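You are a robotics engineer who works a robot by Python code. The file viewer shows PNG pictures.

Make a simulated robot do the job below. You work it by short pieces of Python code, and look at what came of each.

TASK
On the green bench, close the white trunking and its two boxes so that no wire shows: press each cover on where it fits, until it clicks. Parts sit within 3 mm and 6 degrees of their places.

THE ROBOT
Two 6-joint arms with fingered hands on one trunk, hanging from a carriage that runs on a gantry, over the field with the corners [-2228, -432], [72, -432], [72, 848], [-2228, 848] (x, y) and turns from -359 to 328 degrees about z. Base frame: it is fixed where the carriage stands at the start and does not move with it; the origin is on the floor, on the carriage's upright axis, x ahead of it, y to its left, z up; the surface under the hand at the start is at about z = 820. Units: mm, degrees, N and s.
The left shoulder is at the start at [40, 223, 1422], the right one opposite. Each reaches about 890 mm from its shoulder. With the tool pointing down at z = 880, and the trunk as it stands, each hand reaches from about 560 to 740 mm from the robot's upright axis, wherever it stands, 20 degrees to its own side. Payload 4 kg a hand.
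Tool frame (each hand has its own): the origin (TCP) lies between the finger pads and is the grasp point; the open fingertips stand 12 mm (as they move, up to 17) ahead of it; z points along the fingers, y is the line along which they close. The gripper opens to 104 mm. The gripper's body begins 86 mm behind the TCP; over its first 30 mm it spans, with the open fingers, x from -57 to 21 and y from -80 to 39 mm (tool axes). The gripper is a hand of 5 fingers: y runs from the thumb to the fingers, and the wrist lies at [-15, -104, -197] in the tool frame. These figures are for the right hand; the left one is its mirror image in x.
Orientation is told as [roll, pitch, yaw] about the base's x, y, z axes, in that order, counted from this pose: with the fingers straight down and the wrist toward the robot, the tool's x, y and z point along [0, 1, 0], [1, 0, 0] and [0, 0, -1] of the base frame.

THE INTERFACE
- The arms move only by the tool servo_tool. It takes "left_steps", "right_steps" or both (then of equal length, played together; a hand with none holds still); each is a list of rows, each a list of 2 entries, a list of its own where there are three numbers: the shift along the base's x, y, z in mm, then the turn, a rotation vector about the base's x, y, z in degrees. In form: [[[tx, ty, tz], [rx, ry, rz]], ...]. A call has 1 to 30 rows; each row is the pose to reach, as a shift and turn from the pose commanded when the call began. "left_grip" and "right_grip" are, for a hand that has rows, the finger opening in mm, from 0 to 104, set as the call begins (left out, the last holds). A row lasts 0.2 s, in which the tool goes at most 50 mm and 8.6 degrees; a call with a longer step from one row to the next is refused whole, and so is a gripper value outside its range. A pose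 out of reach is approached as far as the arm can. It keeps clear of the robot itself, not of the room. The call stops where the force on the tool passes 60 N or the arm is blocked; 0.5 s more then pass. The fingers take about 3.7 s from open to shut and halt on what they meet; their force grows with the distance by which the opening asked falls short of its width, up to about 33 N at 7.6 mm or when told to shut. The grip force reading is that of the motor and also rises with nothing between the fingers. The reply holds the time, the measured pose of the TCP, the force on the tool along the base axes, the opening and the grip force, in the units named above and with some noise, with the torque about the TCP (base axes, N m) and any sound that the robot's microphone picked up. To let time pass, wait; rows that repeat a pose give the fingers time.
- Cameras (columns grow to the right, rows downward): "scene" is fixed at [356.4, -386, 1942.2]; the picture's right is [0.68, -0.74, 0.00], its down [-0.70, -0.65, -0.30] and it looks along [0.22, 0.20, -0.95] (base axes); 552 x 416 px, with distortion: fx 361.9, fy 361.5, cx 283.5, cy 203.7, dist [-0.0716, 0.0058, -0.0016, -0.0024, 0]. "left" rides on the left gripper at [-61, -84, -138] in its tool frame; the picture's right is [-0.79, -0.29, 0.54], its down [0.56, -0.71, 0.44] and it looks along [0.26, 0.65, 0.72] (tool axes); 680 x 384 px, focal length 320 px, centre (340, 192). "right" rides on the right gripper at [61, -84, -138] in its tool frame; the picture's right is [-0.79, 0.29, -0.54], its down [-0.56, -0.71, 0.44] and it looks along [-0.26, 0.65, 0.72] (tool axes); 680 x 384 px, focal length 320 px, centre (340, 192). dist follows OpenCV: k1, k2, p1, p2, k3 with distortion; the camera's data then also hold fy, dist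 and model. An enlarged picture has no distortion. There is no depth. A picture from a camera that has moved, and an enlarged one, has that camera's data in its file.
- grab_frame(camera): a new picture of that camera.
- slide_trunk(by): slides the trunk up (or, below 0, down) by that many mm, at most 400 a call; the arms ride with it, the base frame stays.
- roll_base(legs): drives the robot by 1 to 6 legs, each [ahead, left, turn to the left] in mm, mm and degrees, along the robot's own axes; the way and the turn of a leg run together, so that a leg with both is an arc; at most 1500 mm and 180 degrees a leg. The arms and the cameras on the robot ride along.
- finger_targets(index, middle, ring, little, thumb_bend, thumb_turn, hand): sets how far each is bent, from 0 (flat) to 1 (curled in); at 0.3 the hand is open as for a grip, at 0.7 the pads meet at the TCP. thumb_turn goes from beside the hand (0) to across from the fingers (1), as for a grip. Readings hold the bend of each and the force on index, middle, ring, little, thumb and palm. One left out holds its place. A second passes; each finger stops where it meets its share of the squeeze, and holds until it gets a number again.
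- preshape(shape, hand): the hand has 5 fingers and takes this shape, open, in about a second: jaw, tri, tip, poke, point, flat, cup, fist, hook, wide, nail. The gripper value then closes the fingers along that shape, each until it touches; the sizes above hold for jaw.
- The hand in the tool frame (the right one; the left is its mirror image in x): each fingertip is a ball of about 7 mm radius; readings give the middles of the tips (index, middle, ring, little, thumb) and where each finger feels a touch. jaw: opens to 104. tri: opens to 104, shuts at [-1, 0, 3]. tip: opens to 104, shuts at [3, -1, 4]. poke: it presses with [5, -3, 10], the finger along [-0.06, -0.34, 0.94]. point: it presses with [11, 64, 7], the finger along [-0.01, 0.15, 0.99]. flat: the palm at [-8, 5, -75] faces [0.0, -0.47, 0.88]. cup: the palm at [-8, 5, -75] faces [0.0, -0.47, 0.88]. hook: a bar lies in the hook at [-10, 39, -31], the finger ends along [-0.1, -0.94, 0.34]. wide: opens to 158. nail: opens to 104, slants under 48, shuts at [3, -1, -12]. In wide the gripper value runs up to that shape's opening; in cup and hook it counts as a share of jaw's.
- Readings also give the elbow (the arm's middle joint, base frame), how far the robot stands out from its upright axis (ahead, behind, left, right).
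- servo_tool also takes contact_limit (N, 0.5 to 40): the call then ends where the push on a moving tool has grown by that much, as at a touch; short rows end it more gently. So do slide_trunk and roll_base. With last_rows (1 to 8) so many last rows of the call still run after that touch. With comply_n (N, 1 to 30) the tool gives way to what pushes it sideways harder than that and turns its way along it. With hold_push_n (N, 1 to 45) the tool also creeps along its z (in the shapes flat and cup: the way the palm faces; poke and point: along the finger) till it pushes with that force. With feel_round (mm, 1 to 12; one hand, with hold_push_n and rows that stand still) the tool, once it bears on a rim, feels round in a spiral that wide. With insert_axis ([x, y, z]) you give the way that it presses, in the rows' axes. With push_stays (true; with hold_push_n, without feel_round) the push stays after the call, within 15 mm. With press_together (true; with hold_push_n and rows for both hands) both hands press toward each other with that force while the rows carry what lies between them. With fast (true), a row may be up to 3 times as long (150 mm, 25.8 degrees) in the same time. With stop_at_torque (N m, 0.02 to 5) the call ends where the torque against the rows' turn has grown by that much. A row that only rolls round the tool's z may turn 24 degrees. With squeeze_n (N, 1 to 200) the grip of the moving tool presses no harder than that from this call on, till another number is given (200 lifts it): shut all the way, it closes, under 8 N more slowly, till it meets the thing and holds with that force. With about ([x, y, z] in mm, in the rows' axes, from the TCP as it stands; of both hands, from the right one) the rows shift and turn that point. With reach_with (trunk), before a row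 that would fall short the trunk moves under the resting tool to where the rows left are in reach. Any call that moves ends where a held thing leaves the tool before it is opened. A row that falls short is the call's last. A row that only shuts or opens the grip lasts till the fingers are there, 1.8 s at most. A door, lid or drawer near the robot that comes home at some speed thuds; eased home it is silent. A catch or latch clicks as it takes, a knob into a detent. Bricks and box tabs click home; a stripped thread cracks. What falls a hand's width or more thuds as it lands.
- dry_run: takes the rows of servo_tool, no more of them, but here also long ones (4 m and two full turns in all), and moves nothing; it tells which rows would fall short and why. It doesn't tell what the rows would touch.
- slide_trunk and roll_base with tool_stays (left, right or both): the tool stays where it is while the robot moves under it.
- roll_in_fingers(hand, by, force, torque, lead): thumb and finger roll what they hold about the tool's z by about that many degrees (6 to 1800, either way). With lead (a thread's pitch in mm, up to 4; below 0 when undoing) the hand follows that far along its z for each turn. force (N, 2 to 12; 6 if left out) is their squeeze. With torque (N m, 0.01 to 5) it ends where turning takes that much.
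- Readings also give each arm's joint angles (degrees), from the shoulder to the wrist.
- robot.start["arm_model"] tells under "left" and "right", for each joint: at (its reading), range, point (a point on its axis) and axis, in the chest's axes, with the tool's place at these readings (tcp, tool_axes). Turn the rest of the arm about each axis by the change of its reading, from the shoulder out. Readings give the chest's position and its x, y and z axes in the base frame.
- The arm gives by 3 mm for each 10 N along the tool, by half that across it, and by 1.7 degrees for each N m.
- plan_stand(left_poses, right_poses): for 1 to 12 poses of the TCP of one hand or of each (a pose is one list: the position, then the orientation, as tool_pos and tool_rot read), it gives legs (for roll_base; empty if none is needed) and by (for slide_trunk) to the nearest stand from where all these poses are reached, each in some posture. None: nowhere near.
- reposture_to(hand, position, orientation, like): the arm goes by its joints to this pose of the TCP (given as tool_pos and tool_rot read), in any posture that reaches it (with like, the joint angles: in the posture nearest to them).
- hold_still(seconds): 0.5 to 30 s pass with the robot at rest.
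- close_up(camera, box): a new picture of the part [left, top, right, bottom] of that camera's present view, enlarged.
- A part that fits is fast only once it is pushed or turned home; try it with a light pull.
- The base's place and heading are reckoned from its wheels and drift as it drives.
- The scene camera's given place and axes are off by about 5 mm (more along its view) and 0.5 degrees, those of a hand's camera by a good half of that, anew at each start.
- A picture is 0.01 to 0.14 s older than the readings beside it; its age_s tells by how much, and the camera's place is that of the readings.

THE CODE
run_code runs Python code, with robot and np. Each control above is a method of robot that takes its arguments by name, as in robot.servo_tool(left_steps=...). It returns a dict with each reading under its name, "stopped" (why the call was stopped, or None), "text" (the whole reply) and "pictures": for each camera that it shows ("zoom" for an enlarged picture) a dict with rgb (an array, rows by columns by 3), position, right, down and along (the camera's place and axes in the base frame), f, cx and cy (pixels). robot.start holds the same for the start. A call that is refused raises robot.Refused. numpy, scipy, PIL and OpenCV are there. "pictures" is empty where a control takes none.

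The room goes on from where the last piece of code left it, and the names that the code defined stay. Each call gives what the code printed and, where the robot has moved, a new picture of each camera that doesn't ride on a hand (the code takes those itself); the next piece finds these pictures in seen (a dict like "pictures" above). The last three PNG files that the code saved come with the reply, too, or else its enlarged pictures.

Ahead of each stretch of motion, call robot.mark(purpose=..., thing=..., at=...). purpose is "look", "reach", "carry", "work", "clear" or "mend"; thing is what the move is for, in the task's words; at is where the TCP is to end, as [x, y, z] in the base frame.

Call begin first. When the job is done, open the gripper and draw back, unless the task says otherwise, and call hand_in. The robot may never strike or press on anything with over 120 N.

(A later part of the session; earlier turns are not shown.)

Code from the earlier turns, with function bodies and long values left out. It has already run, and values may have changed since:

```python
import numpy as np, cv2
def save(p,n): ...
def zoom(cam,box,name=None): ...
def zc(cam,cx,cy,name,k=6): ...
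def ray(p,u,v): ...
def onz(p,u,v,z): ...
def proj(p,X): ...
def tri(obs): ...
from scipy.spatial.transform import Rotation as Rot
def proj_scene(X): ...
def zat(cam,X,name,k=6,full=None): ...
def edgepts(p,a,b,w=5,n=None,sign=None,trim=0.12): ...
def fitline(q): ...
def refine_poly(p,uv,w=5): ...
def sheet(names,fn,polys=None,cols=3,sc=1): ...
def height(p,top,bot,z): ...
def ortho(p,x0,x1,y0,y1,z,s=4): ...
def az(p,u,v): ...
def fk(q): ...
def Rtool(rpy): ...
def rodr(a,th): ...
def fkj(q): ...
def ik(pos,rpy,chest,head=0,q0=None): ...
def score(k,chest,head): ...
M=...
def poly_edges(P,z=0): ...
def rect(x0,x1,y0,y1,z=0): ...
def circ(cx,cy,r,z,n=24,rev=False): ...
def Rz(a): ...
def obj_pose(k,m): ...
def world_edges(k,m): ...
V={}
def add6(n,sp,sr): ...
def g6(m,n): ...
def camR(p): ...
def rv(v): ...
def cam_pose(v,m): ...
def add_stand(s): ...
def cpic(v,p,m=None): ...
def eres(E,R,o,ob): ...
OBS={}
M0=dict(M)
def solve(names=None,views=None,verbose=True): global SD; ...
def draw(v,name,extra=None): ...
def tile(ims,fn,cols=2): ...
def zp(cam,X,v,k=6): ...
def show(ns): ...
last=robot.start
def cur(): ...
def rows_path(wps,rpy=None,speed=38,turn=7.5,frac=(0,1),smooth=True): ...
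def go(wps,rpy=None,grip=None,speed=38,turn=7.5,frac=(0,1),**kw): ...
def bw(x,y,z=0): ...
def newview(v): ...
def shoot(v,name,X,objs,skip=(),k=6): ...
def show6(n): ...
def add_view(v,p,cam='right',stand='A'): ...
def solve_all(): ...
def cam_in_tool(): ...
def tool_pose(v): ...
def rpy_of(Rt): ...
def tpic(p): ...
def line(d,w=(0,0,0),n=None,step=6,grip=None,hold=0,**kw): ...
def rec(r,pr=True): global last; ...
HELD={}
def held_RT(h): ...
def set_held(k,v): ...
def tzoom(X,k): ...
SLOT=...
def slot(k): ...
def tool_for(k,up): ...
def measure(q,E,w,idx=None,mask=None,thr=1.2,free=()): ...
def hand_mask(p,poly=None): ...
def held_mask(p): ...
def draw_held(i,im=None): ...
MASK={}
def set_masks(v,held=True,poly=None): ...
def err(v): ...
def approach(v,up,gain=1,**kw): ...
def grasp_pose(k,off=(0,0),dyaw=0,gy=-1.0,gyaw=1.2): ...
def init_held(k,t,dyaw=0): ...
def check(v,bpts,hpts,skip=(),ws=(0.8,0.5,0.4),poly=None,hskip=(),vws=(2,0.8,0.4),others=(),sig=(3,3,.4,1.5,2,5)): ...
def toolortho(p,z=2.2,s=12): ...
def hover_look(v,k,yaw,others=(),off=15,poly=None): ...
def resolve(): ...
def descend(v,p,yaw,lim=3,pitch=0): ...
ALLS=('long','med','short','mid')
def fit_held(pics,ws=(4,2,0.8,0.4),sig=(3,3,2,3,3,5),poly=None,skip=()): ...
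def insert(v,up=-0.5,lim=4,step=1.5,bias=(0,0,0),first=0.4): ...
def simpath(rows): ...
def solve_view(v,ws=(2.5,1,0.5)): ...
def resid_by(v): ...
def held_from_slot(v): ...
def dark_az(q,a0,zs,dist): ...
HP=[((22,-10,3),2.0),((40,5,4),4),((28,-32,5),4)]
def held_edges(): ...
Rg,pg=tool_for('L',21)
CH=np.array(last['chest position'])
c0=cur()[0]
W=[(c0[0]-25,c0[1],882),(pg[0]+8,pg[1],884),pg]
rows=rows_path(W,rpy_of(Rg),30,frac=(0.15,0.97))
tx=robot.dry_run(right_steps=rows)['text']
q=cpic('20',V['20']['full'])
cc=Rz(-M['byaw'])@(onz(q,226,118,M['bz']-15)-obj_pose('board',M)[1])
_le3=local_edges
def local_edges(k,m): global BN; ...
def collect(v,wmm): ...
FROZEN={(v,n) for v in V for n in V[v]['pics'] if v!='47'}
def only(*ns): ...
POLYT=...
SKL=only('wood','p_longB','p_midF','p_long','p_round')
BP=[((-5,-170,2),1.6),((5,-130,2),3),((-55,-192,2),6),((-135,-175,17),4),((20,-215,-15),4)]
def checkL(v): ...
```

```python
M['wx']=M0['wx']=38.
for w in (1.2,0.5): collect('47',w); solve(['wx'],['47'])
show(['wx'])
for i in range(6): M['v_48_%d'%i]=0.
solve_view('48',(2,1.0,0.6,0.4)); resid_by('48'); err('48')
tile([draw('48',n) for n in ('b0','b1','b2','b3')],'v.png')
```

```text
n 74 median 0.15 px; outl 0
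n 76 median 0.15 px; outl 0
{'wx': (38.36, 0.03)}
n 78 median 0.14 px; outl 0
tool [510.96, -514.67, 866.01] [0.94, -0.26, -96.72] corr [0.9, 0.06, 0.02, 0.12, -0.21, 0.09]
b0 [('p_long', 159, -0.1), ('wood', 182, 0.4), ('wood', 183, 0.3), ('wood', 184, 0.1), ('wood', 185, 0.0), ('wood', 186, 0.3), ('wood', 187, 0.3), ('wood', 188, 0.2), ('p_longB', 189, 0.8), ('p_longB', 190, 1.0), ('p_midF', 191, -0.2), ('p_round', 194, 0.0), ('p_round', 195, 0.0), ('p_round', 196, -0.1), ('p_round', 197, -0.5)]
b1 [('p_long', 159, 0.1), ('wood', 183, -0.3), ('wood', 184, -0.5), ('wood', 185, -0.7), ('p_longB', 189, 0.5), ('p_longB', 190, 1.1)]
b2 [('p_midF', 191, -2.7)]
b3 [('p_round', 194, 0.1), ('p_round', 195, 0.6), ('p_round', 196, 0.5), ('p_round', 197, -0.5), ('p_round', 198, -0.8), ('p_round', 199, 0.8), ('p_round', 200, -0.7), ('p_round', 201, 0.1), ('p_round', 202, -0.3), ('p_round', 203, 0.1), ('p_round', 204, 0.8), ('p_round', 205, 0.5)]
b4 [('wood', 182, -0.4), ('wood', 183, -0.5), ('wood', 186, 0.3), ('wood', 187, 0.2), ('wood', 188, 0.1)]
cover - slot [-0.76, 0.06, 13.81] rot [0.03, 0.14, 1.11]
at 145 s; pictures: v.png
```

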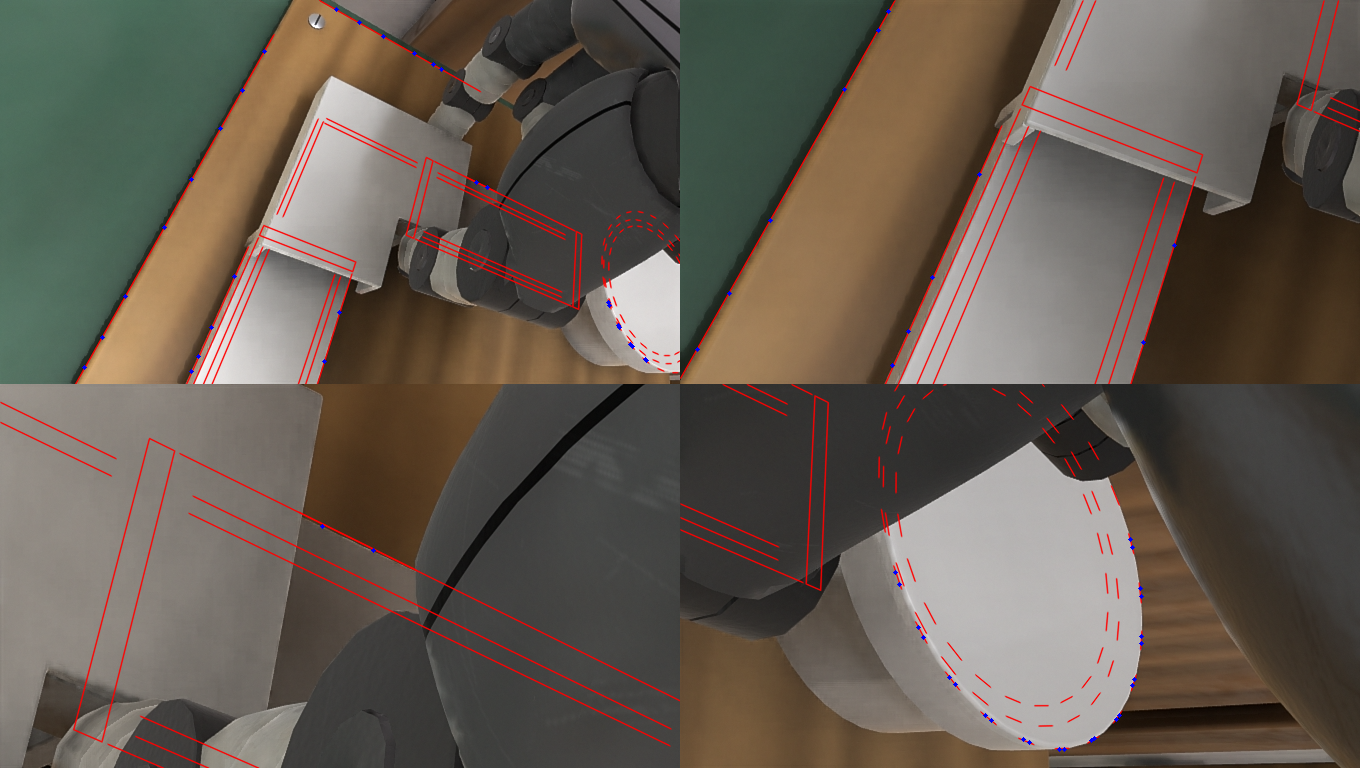

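```python
insert('48',up=7,lim=2,step=1.4)
checkL('49')
```

```text
cover - slot [-0.76, 0.06, 13.81] rot [0.03, 0.14, 1.11]
t 146.7 pos [ 510.1 -513.9  860.4] rot [  0.9  -0.4 -97.7] F [ 0.1 -0.6 -0.5] T [-0.04, 0.01, 0.03] open 28.3 gf 12.4 ff [11.4  0.   0.   0.  11.5  0.1] stop None
    right_touch [[6.8, 16.2, 3.9], None, None, None, [0.3, -19.3, 3.0]]
held [32.24, -5.47, -0.02, 0.27, -1.04, -7.66] sd [0.09, 0.31, 0.26, 0.74, 0.52, 0.21] edges [2, 4, 5, 10, 11] res [0.2 0.4 0.6]
held [32.24, -5.45, -0.01, 0.28, -1.04, -7.68] sd [0.07, 0.06, 0.14, 0.18, 0.29, 0.07] edges [1, 2, 4, 5, 7, 8, 9, 10, 11] res [0.2 0.5 5.2]
n 76 median 0.1 px; outl 0
tool [511.44, -513.61, 859.5] [0.96, -0.27, -97.76] corr [0.13, -1.71, -0.78, 0.04, -0.08, 0.07]
cover - slot [-0.25, 0.49, 7.31] rot [-0.04, 0.1, 0.04]
at 147 s; pictures: scene, v.png
```

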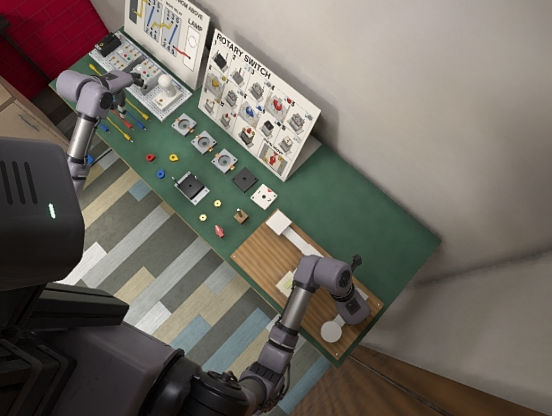

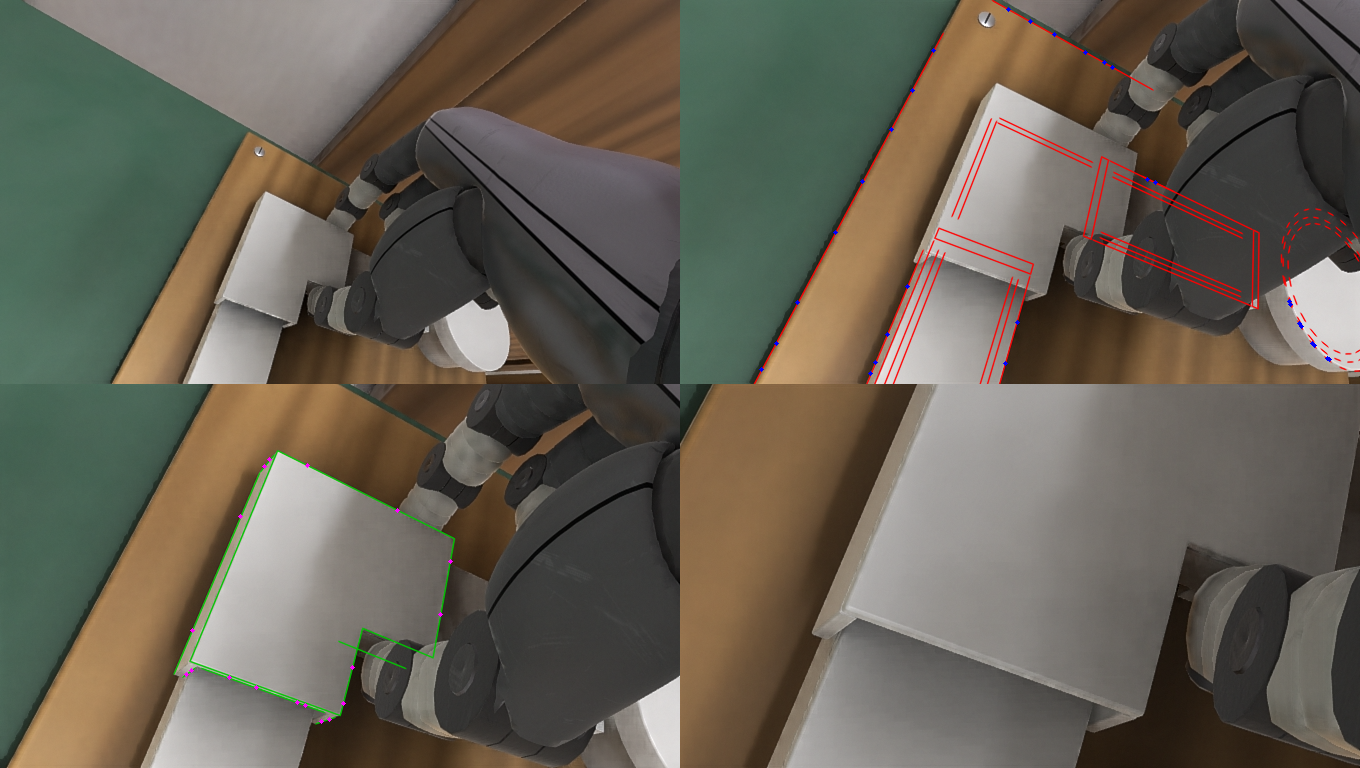

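```python
robot.mark(purpose='work',thing='corner cover',at=tool_for('L',-1)[1].tolist())
rows=[[[0.1,-0.3,-z],[0,a,0]] for z,a in ((1.5,0),(3,0),(4.5,0),(6,0.3),(7,1.2),(7.7,2.4),(8.3,3.6),(8.8,4.8))]
r=rec(robot.servo_tool(right_steps=rows,right_grip=8,squeeze_n=22,contact_limit=6))
Rt,pt=tool_pose('49'); pf=newview('50')
for i,(X,k) in enumerate(BP): shoot('50','b%d'%i,bw(*X),['board'],skip=SKL,k=k)
held_from_slot('50'); set_masks('50',poly=POLYT); solve_view('50',(3,1.2,0.6,0.4)); held_from_slot('50')
checkL('51')
```

```text
t 148.6 pos [ 512.4 -514.8  852.2] rot [ -3.5  -1.1 -98.1] F [1.1 0.5 4.4] T [-0.01, 0.01, -0.05] open 25.6 gf 22.2 ff [21.3  0.   0.   0.  22.2  0. ] stop None
    right_touch [[6.7, 14.9, 3.6], None, None, None, [-0.3, -19.0, 3.0]]
n 68 median 0.2 px; outl 0
tool [511.51, -514.63, 851.21] [-3.42, -1.14, -98.16] corr [0.44, -1.21, -1.16, -0.13, -0.16, -0.14]
held [31.1, -5.59, -3.74, 1.25, 5.36, -8.45] sd [0.05, 0.12, 0.19, 0.24, 0.28, 0.09] edges [2, 4, 5, 6, 10, 11, 12] res [0.2 0.5 0.6]
held [31.11, -5.58, -3.75, 1.38, 5.36, -8.42] sd [0.05, 0.06, 0.14, 0.19, 0.24, 0.08] edges [2, 4, 5, 6, 8, 9, 10, 11, 12] res [0.2 0.5 0.6]
n 68 median 0.2 px; outl 0
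tool [511.51, -514.63, 851.2] [-3.42, -1.14, -98.16] corr [0.45, -1.22, -1.17, -0.13, -0.16, -0.14]
cover - slot [-1.09, -0.47, 0.27] rot [0.36, -1.89, 0.35]
at 149 s; pictures: scene, v.png
```

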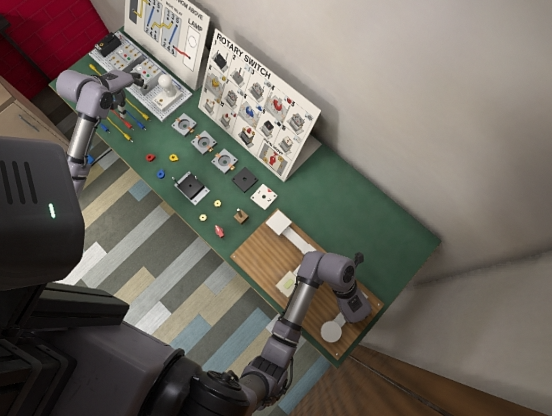

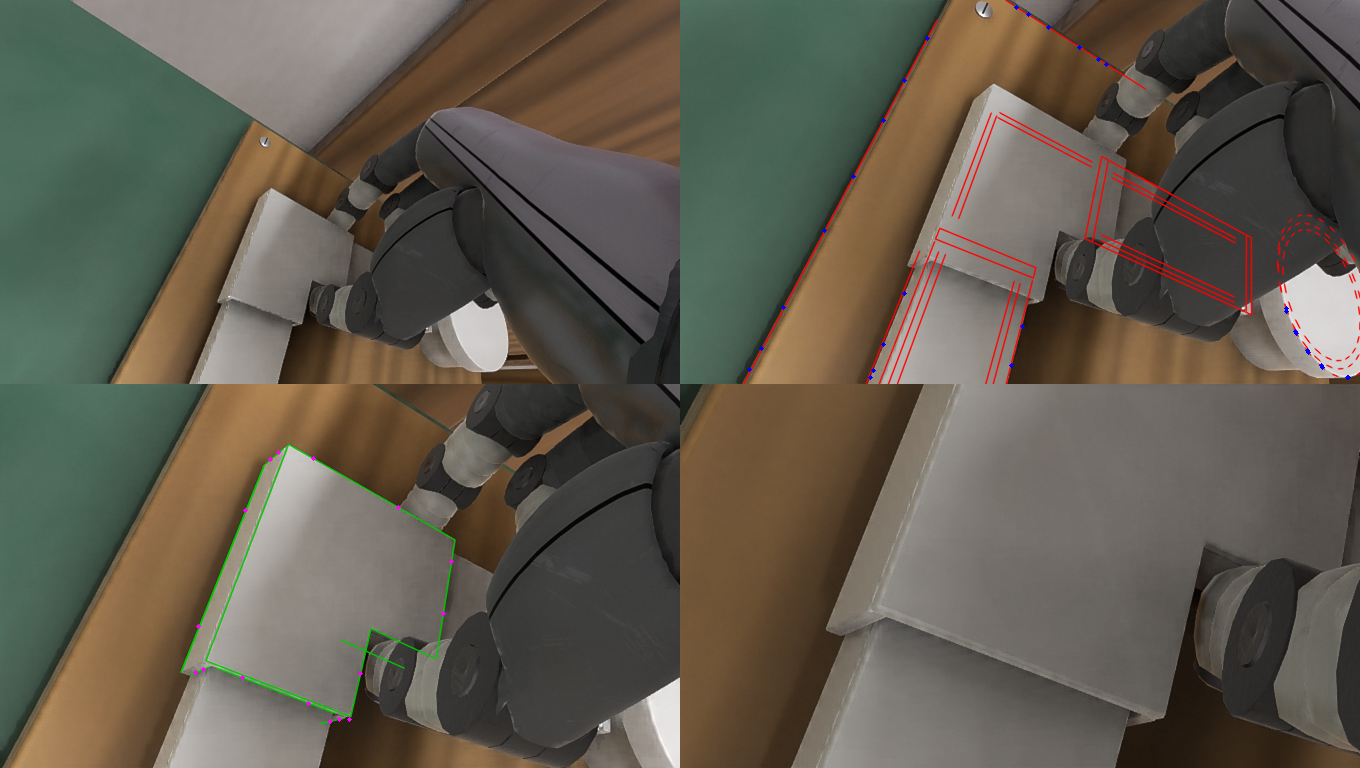

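```python
line([0,0,0],n=1,grip=43)
Rt,pt=tool_pose('51'); tgt=bw(-6,-178,4)
robot.mark(purpose='reach',thing='corner cover',at=(tgt+[0,0,12]).tolist())
w=np.degrees(Rot.from_matrix(Rtool([0,0,-96])@Rt.T).as_rotvec())
line([0,0,20],w,n=3)
c0=cur()[0]
go([tgt+[0,0,18]],None,grip=10,speed=8)
pf=newview('52')
for i,(X,k) in enumerate(BP): shoot('52','b%d'%i,bw(*X),['board'],skip=only('p_longB','p_long','wood'),k=k)
held_from_slot('52'); set_masks('52',poly=POLYT); Rt,pt=solve_view('52',(2,1.0,0.6,0.4)); held_from_slot('52')
HELD['pics']=[tzoom((5,0,18),2.2)]; HELD['obs']=[np.zeros((0,6))]
R,t=slot('L'); print('tips in L frame',[np.round(R.T@(pt+Rt@np.array(x)-t),1).tolist() for x in np.array(last['right_fingertips'])[[0,4]]])
tile([pf['rgb'],draw_held(0)],'v.png')
```

```text
t 150.5 pos [ 512.3 -514.8  852.2] rot [ -3.7  -1.1 -97.9] F [-0.5  0.7  0.5] T [-0.01, 0.02, 0.04] open 43.8 gf 0.1 ff [0.1 0.  0.1 0.  0.  0. ] stop None
    left_mean force [-0.09, -0.08, -0.04]
    right_mean force [0.16, -0.1, 0.74]
t 151.6 pos [ 512.7 -512.6  870.2] rot [ -0.3   0.2 -95.5] F [-0.6 -0.4  0.4] T [0.01, -0.02, -0.01] open 43.5 gf 0.0 ff [0.  0.  0.  0.  0.2 0. ] stop None
t 152.9 pos [ 538.  -511.4  869.3] rot [ -0.5   0.1 -95.6] F [-0.2  0.8 -0.4] T [0.02, 0.03, 0.01] open 10.0 gf 0.1 ff [0.  0.1 0.1 0.1 0.1 0. ] stop None
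n 26 median 0.08 px; outl 0
tool [535.72, -510.9, 871.13] [-0.59, 0.17, -95.61] corr [-0.07, 0.08, -0.06, 0.01, 0.0, 0.03]
tips in L frame [[-4.2, -5.6, 15.6], [-7.5, 12.8, 16.6]]
at 153 s; pictures: scene, v.png
```

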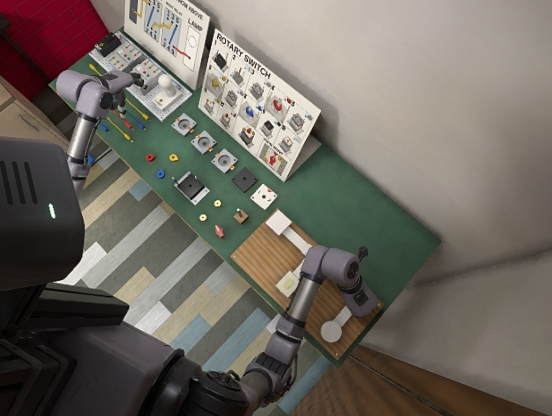

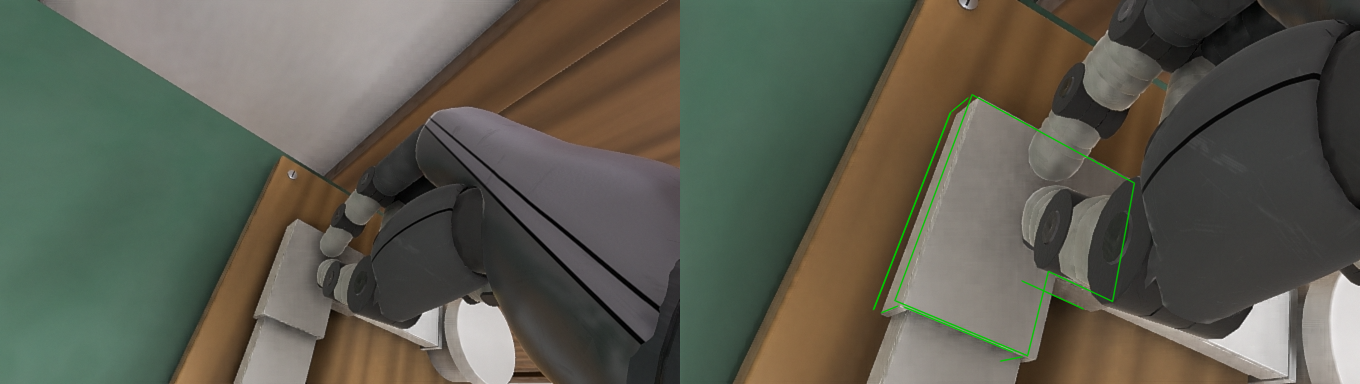

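```python
robot.mark(purpose='work',thing='corner cover',at=(tgt+[0,0,10]).tolist())
r=line([0,0,-12],n=8,contact_limit=10)
```

```text
t 154.8 pos [ 537.9 -510.9  867.2] rot [ -0.5   0.1 -95.6] F [-0.5  0.3 -0.1] T [-0.01, -0.01, 0.04] open 10.7 gf 0.0 ff [0.2 0.  0.  0.  0.7 0.1] stop stopped in row 7 (right hand): the force on the tool changed by as much as was asked; the commanded pose now lies on the row's line, as far along as the tool got
    right_touch [None, None, None, None, [3.3, -16.1, 11.6]]
    heard snap
at 155 s; pictures: scene
```

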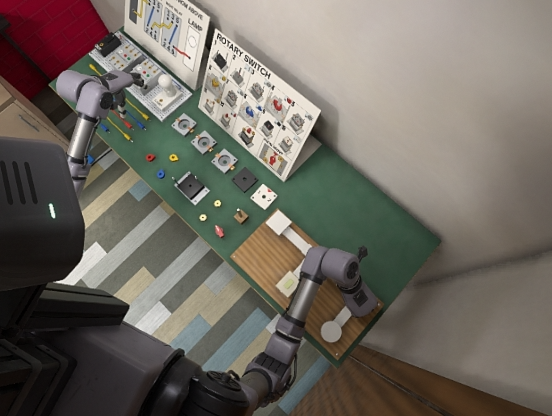

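```python
_le4=local_edges
def local_edges(k,m):
    E=_le4(k,m)
    if k=='board':
        global BN; BN=[('woodx' if n=='wood' and abs(e[0,0]-e[1,0])<1 else n) for n,e in zip(BN,E)]
    return E
local_edges('board',M)
POLYP=[(319,245),(330,212),(365,160),(430,103),(680,103),(680,384),(600,384),(480,312),(430,312),(410,330),(360,322),(330,298),(315,280),(316,262)]
pf=newview('53'); SKP=only('wood','p_longB','p_long','p_round','p_midN','p_mid','r6')
for i,(X,k) in enumerate([((-30,-170,2),1.6),((5,-130,2),3),((-80,-175,2),4),((-135,-175,17),3),((20,-235,-15),4)]): shoot('53','b%d'%i,bw(*X),['board'],skip=SKP,k=k)
held_from_slot('53'); set_masks('53',poly=POLYP); Rt,pt=solve_view('53',(2.5,1.2,0.6,0.4)); held_from_slot('53'); resid_by('53')
XFREE=[2,4,5]
fit_held([tzoom(X,k) for X,k in [((5,-8,16),2.2),((20,8,16),4),((10,-30,16),4)]],ws=(1.4,0.8,0.4),sig=(3,3,2,2,2,3),skip=(0,1,7),poly=POLYP); err('53')
tile([draw('53','b0'),draw_held(0),draw_held(1),HELD['pics'][2]['rgb']],'v.png')
```

```text
n 80 median 0.13 px; outl 0
tool [537.6, -511.27, 866.6] [-0.38, 0.26, -95.62] corr [-0.3, -0.16, 0.37, 0.05, -0.07, 0.11]
b0 [('r6', 95, -1.0), ('p_long', 159, 0.2), ('p_midN', 171, -0.7), ('wood', 186, 0.2), ('wood', 187, 0.0), ('p_longB', 189, 0.3), ('p_longB', 190, 0.4), ('p_round', 192, 0.1), ('p_round', 193, -0.2), ('p_round', 194, 0.2), ('p_round', 195, 0.4), ('p_round', 196, 0.4), ('p_round', 197, 0.2), ('p_round', 201, 0.1), ('p_round', 202, 0.3), ('p_round', 203, -0.0), ('p_round', 204, 0.1)]
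b1 [('p_long', 159, 0.7), ('p_longB', 189, -0.5), ('p_longB', 190, -0.1)]
b2 [('r6', 93, 2.3), ('p_midN', 170, 0.4), ('p_midN', 171, -1.9), ('p_round', 192, 0.1), ('p_round', 194, 0.7), ('p_round', 195, 1.2)]
b3 [('p_midN', 170, 0.1), ('p_midN', 171, -1.6), ('p_round', 192, -0.9), ('p_round', 193, -1.1), ('p_round', 194, -0.0), ('p_round', 195, 0.3), ('p_round', 196, 0.5), ('p_round', 197, 0.3), ('p_round', 201, 1.1), ('p_round', 202, 0.9), ('p_round', 203, 0.6), ('p_round', 204, 0.8)]
b4 [('wood', 186, -0.1), ('wood', 187, -0.4)]
held [7.13, 1.12, 13.59, 0.21, 0.72, -5.58] sd [0.13, 0.1, 0.22, 0.3, 0.71, 0.12] edges [2, 5, 6, 8, 9, 10, 11, 12] res [0.2 0.5 0.5]
cover - slot [0.15, 0.03, 0.24] rot [0.47, -0.37, 0.07]
at 155 s; pictures: v.png
```

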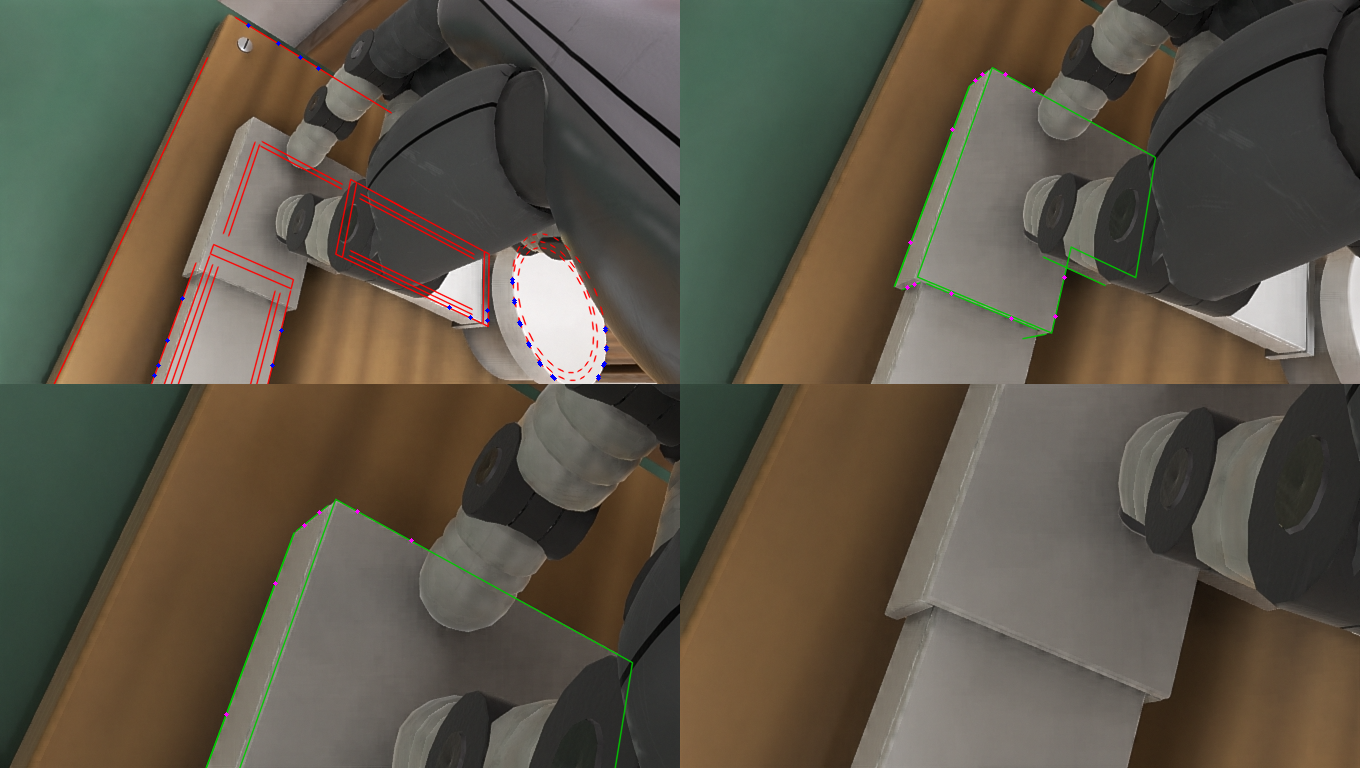

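```python
c0=cur()[0]; W=[c0+[3,0,22],(620,-490,1000)]; rp=[0,0,-50]
rows=rows_path(W,rp,32,frac=(0.1,1)); tx=robot.dry_run(right_steps=rows)['text']; print(tx[:200])
if simpath(rows) and tx.startswith('every'):
    robot.mark(purpose='clear',thing='corner cover',at=[620,-490,1000])
    go(W,rp,grip=104,speed=32,frac=(0.1,1))
    zoom('scene',[240,195,400,365],'final'); save(robot.grab_frame(camera='right')['pictures']['right'],'v.png')
```

```text
every row is in reach
right fingertips at the last pose, as now bent (base frame): [[632.0, -496.0, 995.0], [609.0, -494.0, 1046.0], [595.0, -502.0, 1054.0], [581.0, -510.0, 1060.0], [611.0, -481.0, 9
rows 9 elbow min y -481 ik err 0.0
t 157.0 pos [ 620.  -490.7 1001. ] rot [ -0.2   0.  -49.6] F [-0.5 -0.3  0.5] T [0.01, 0.01, -0.02] open 98.5 gf 0.1 ff [0.  0.  0.  0.  0.1 0. ] stop None
at 157 s; pictures: scene, final.png, v.png
```

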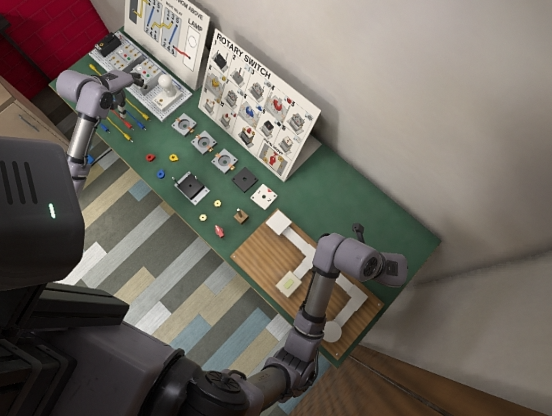

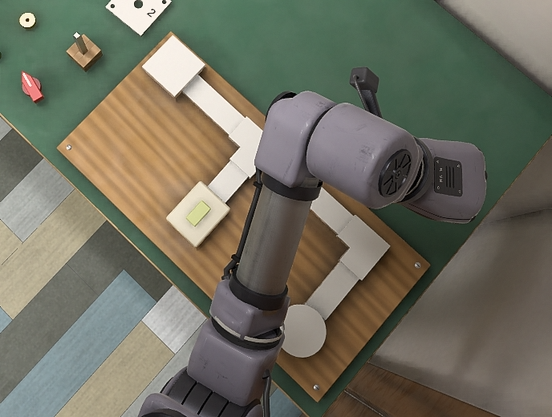

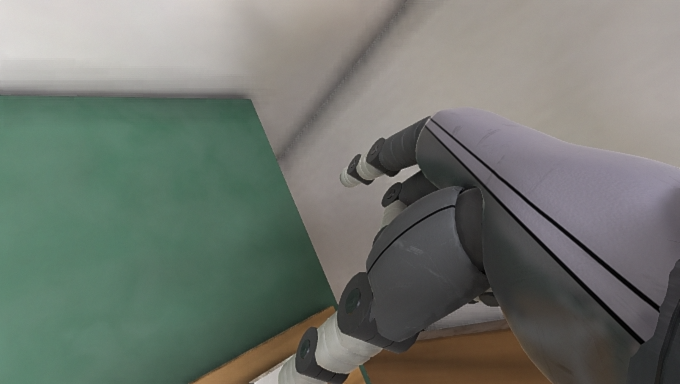

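Request:
hand_in()

```text
Handed in.
```

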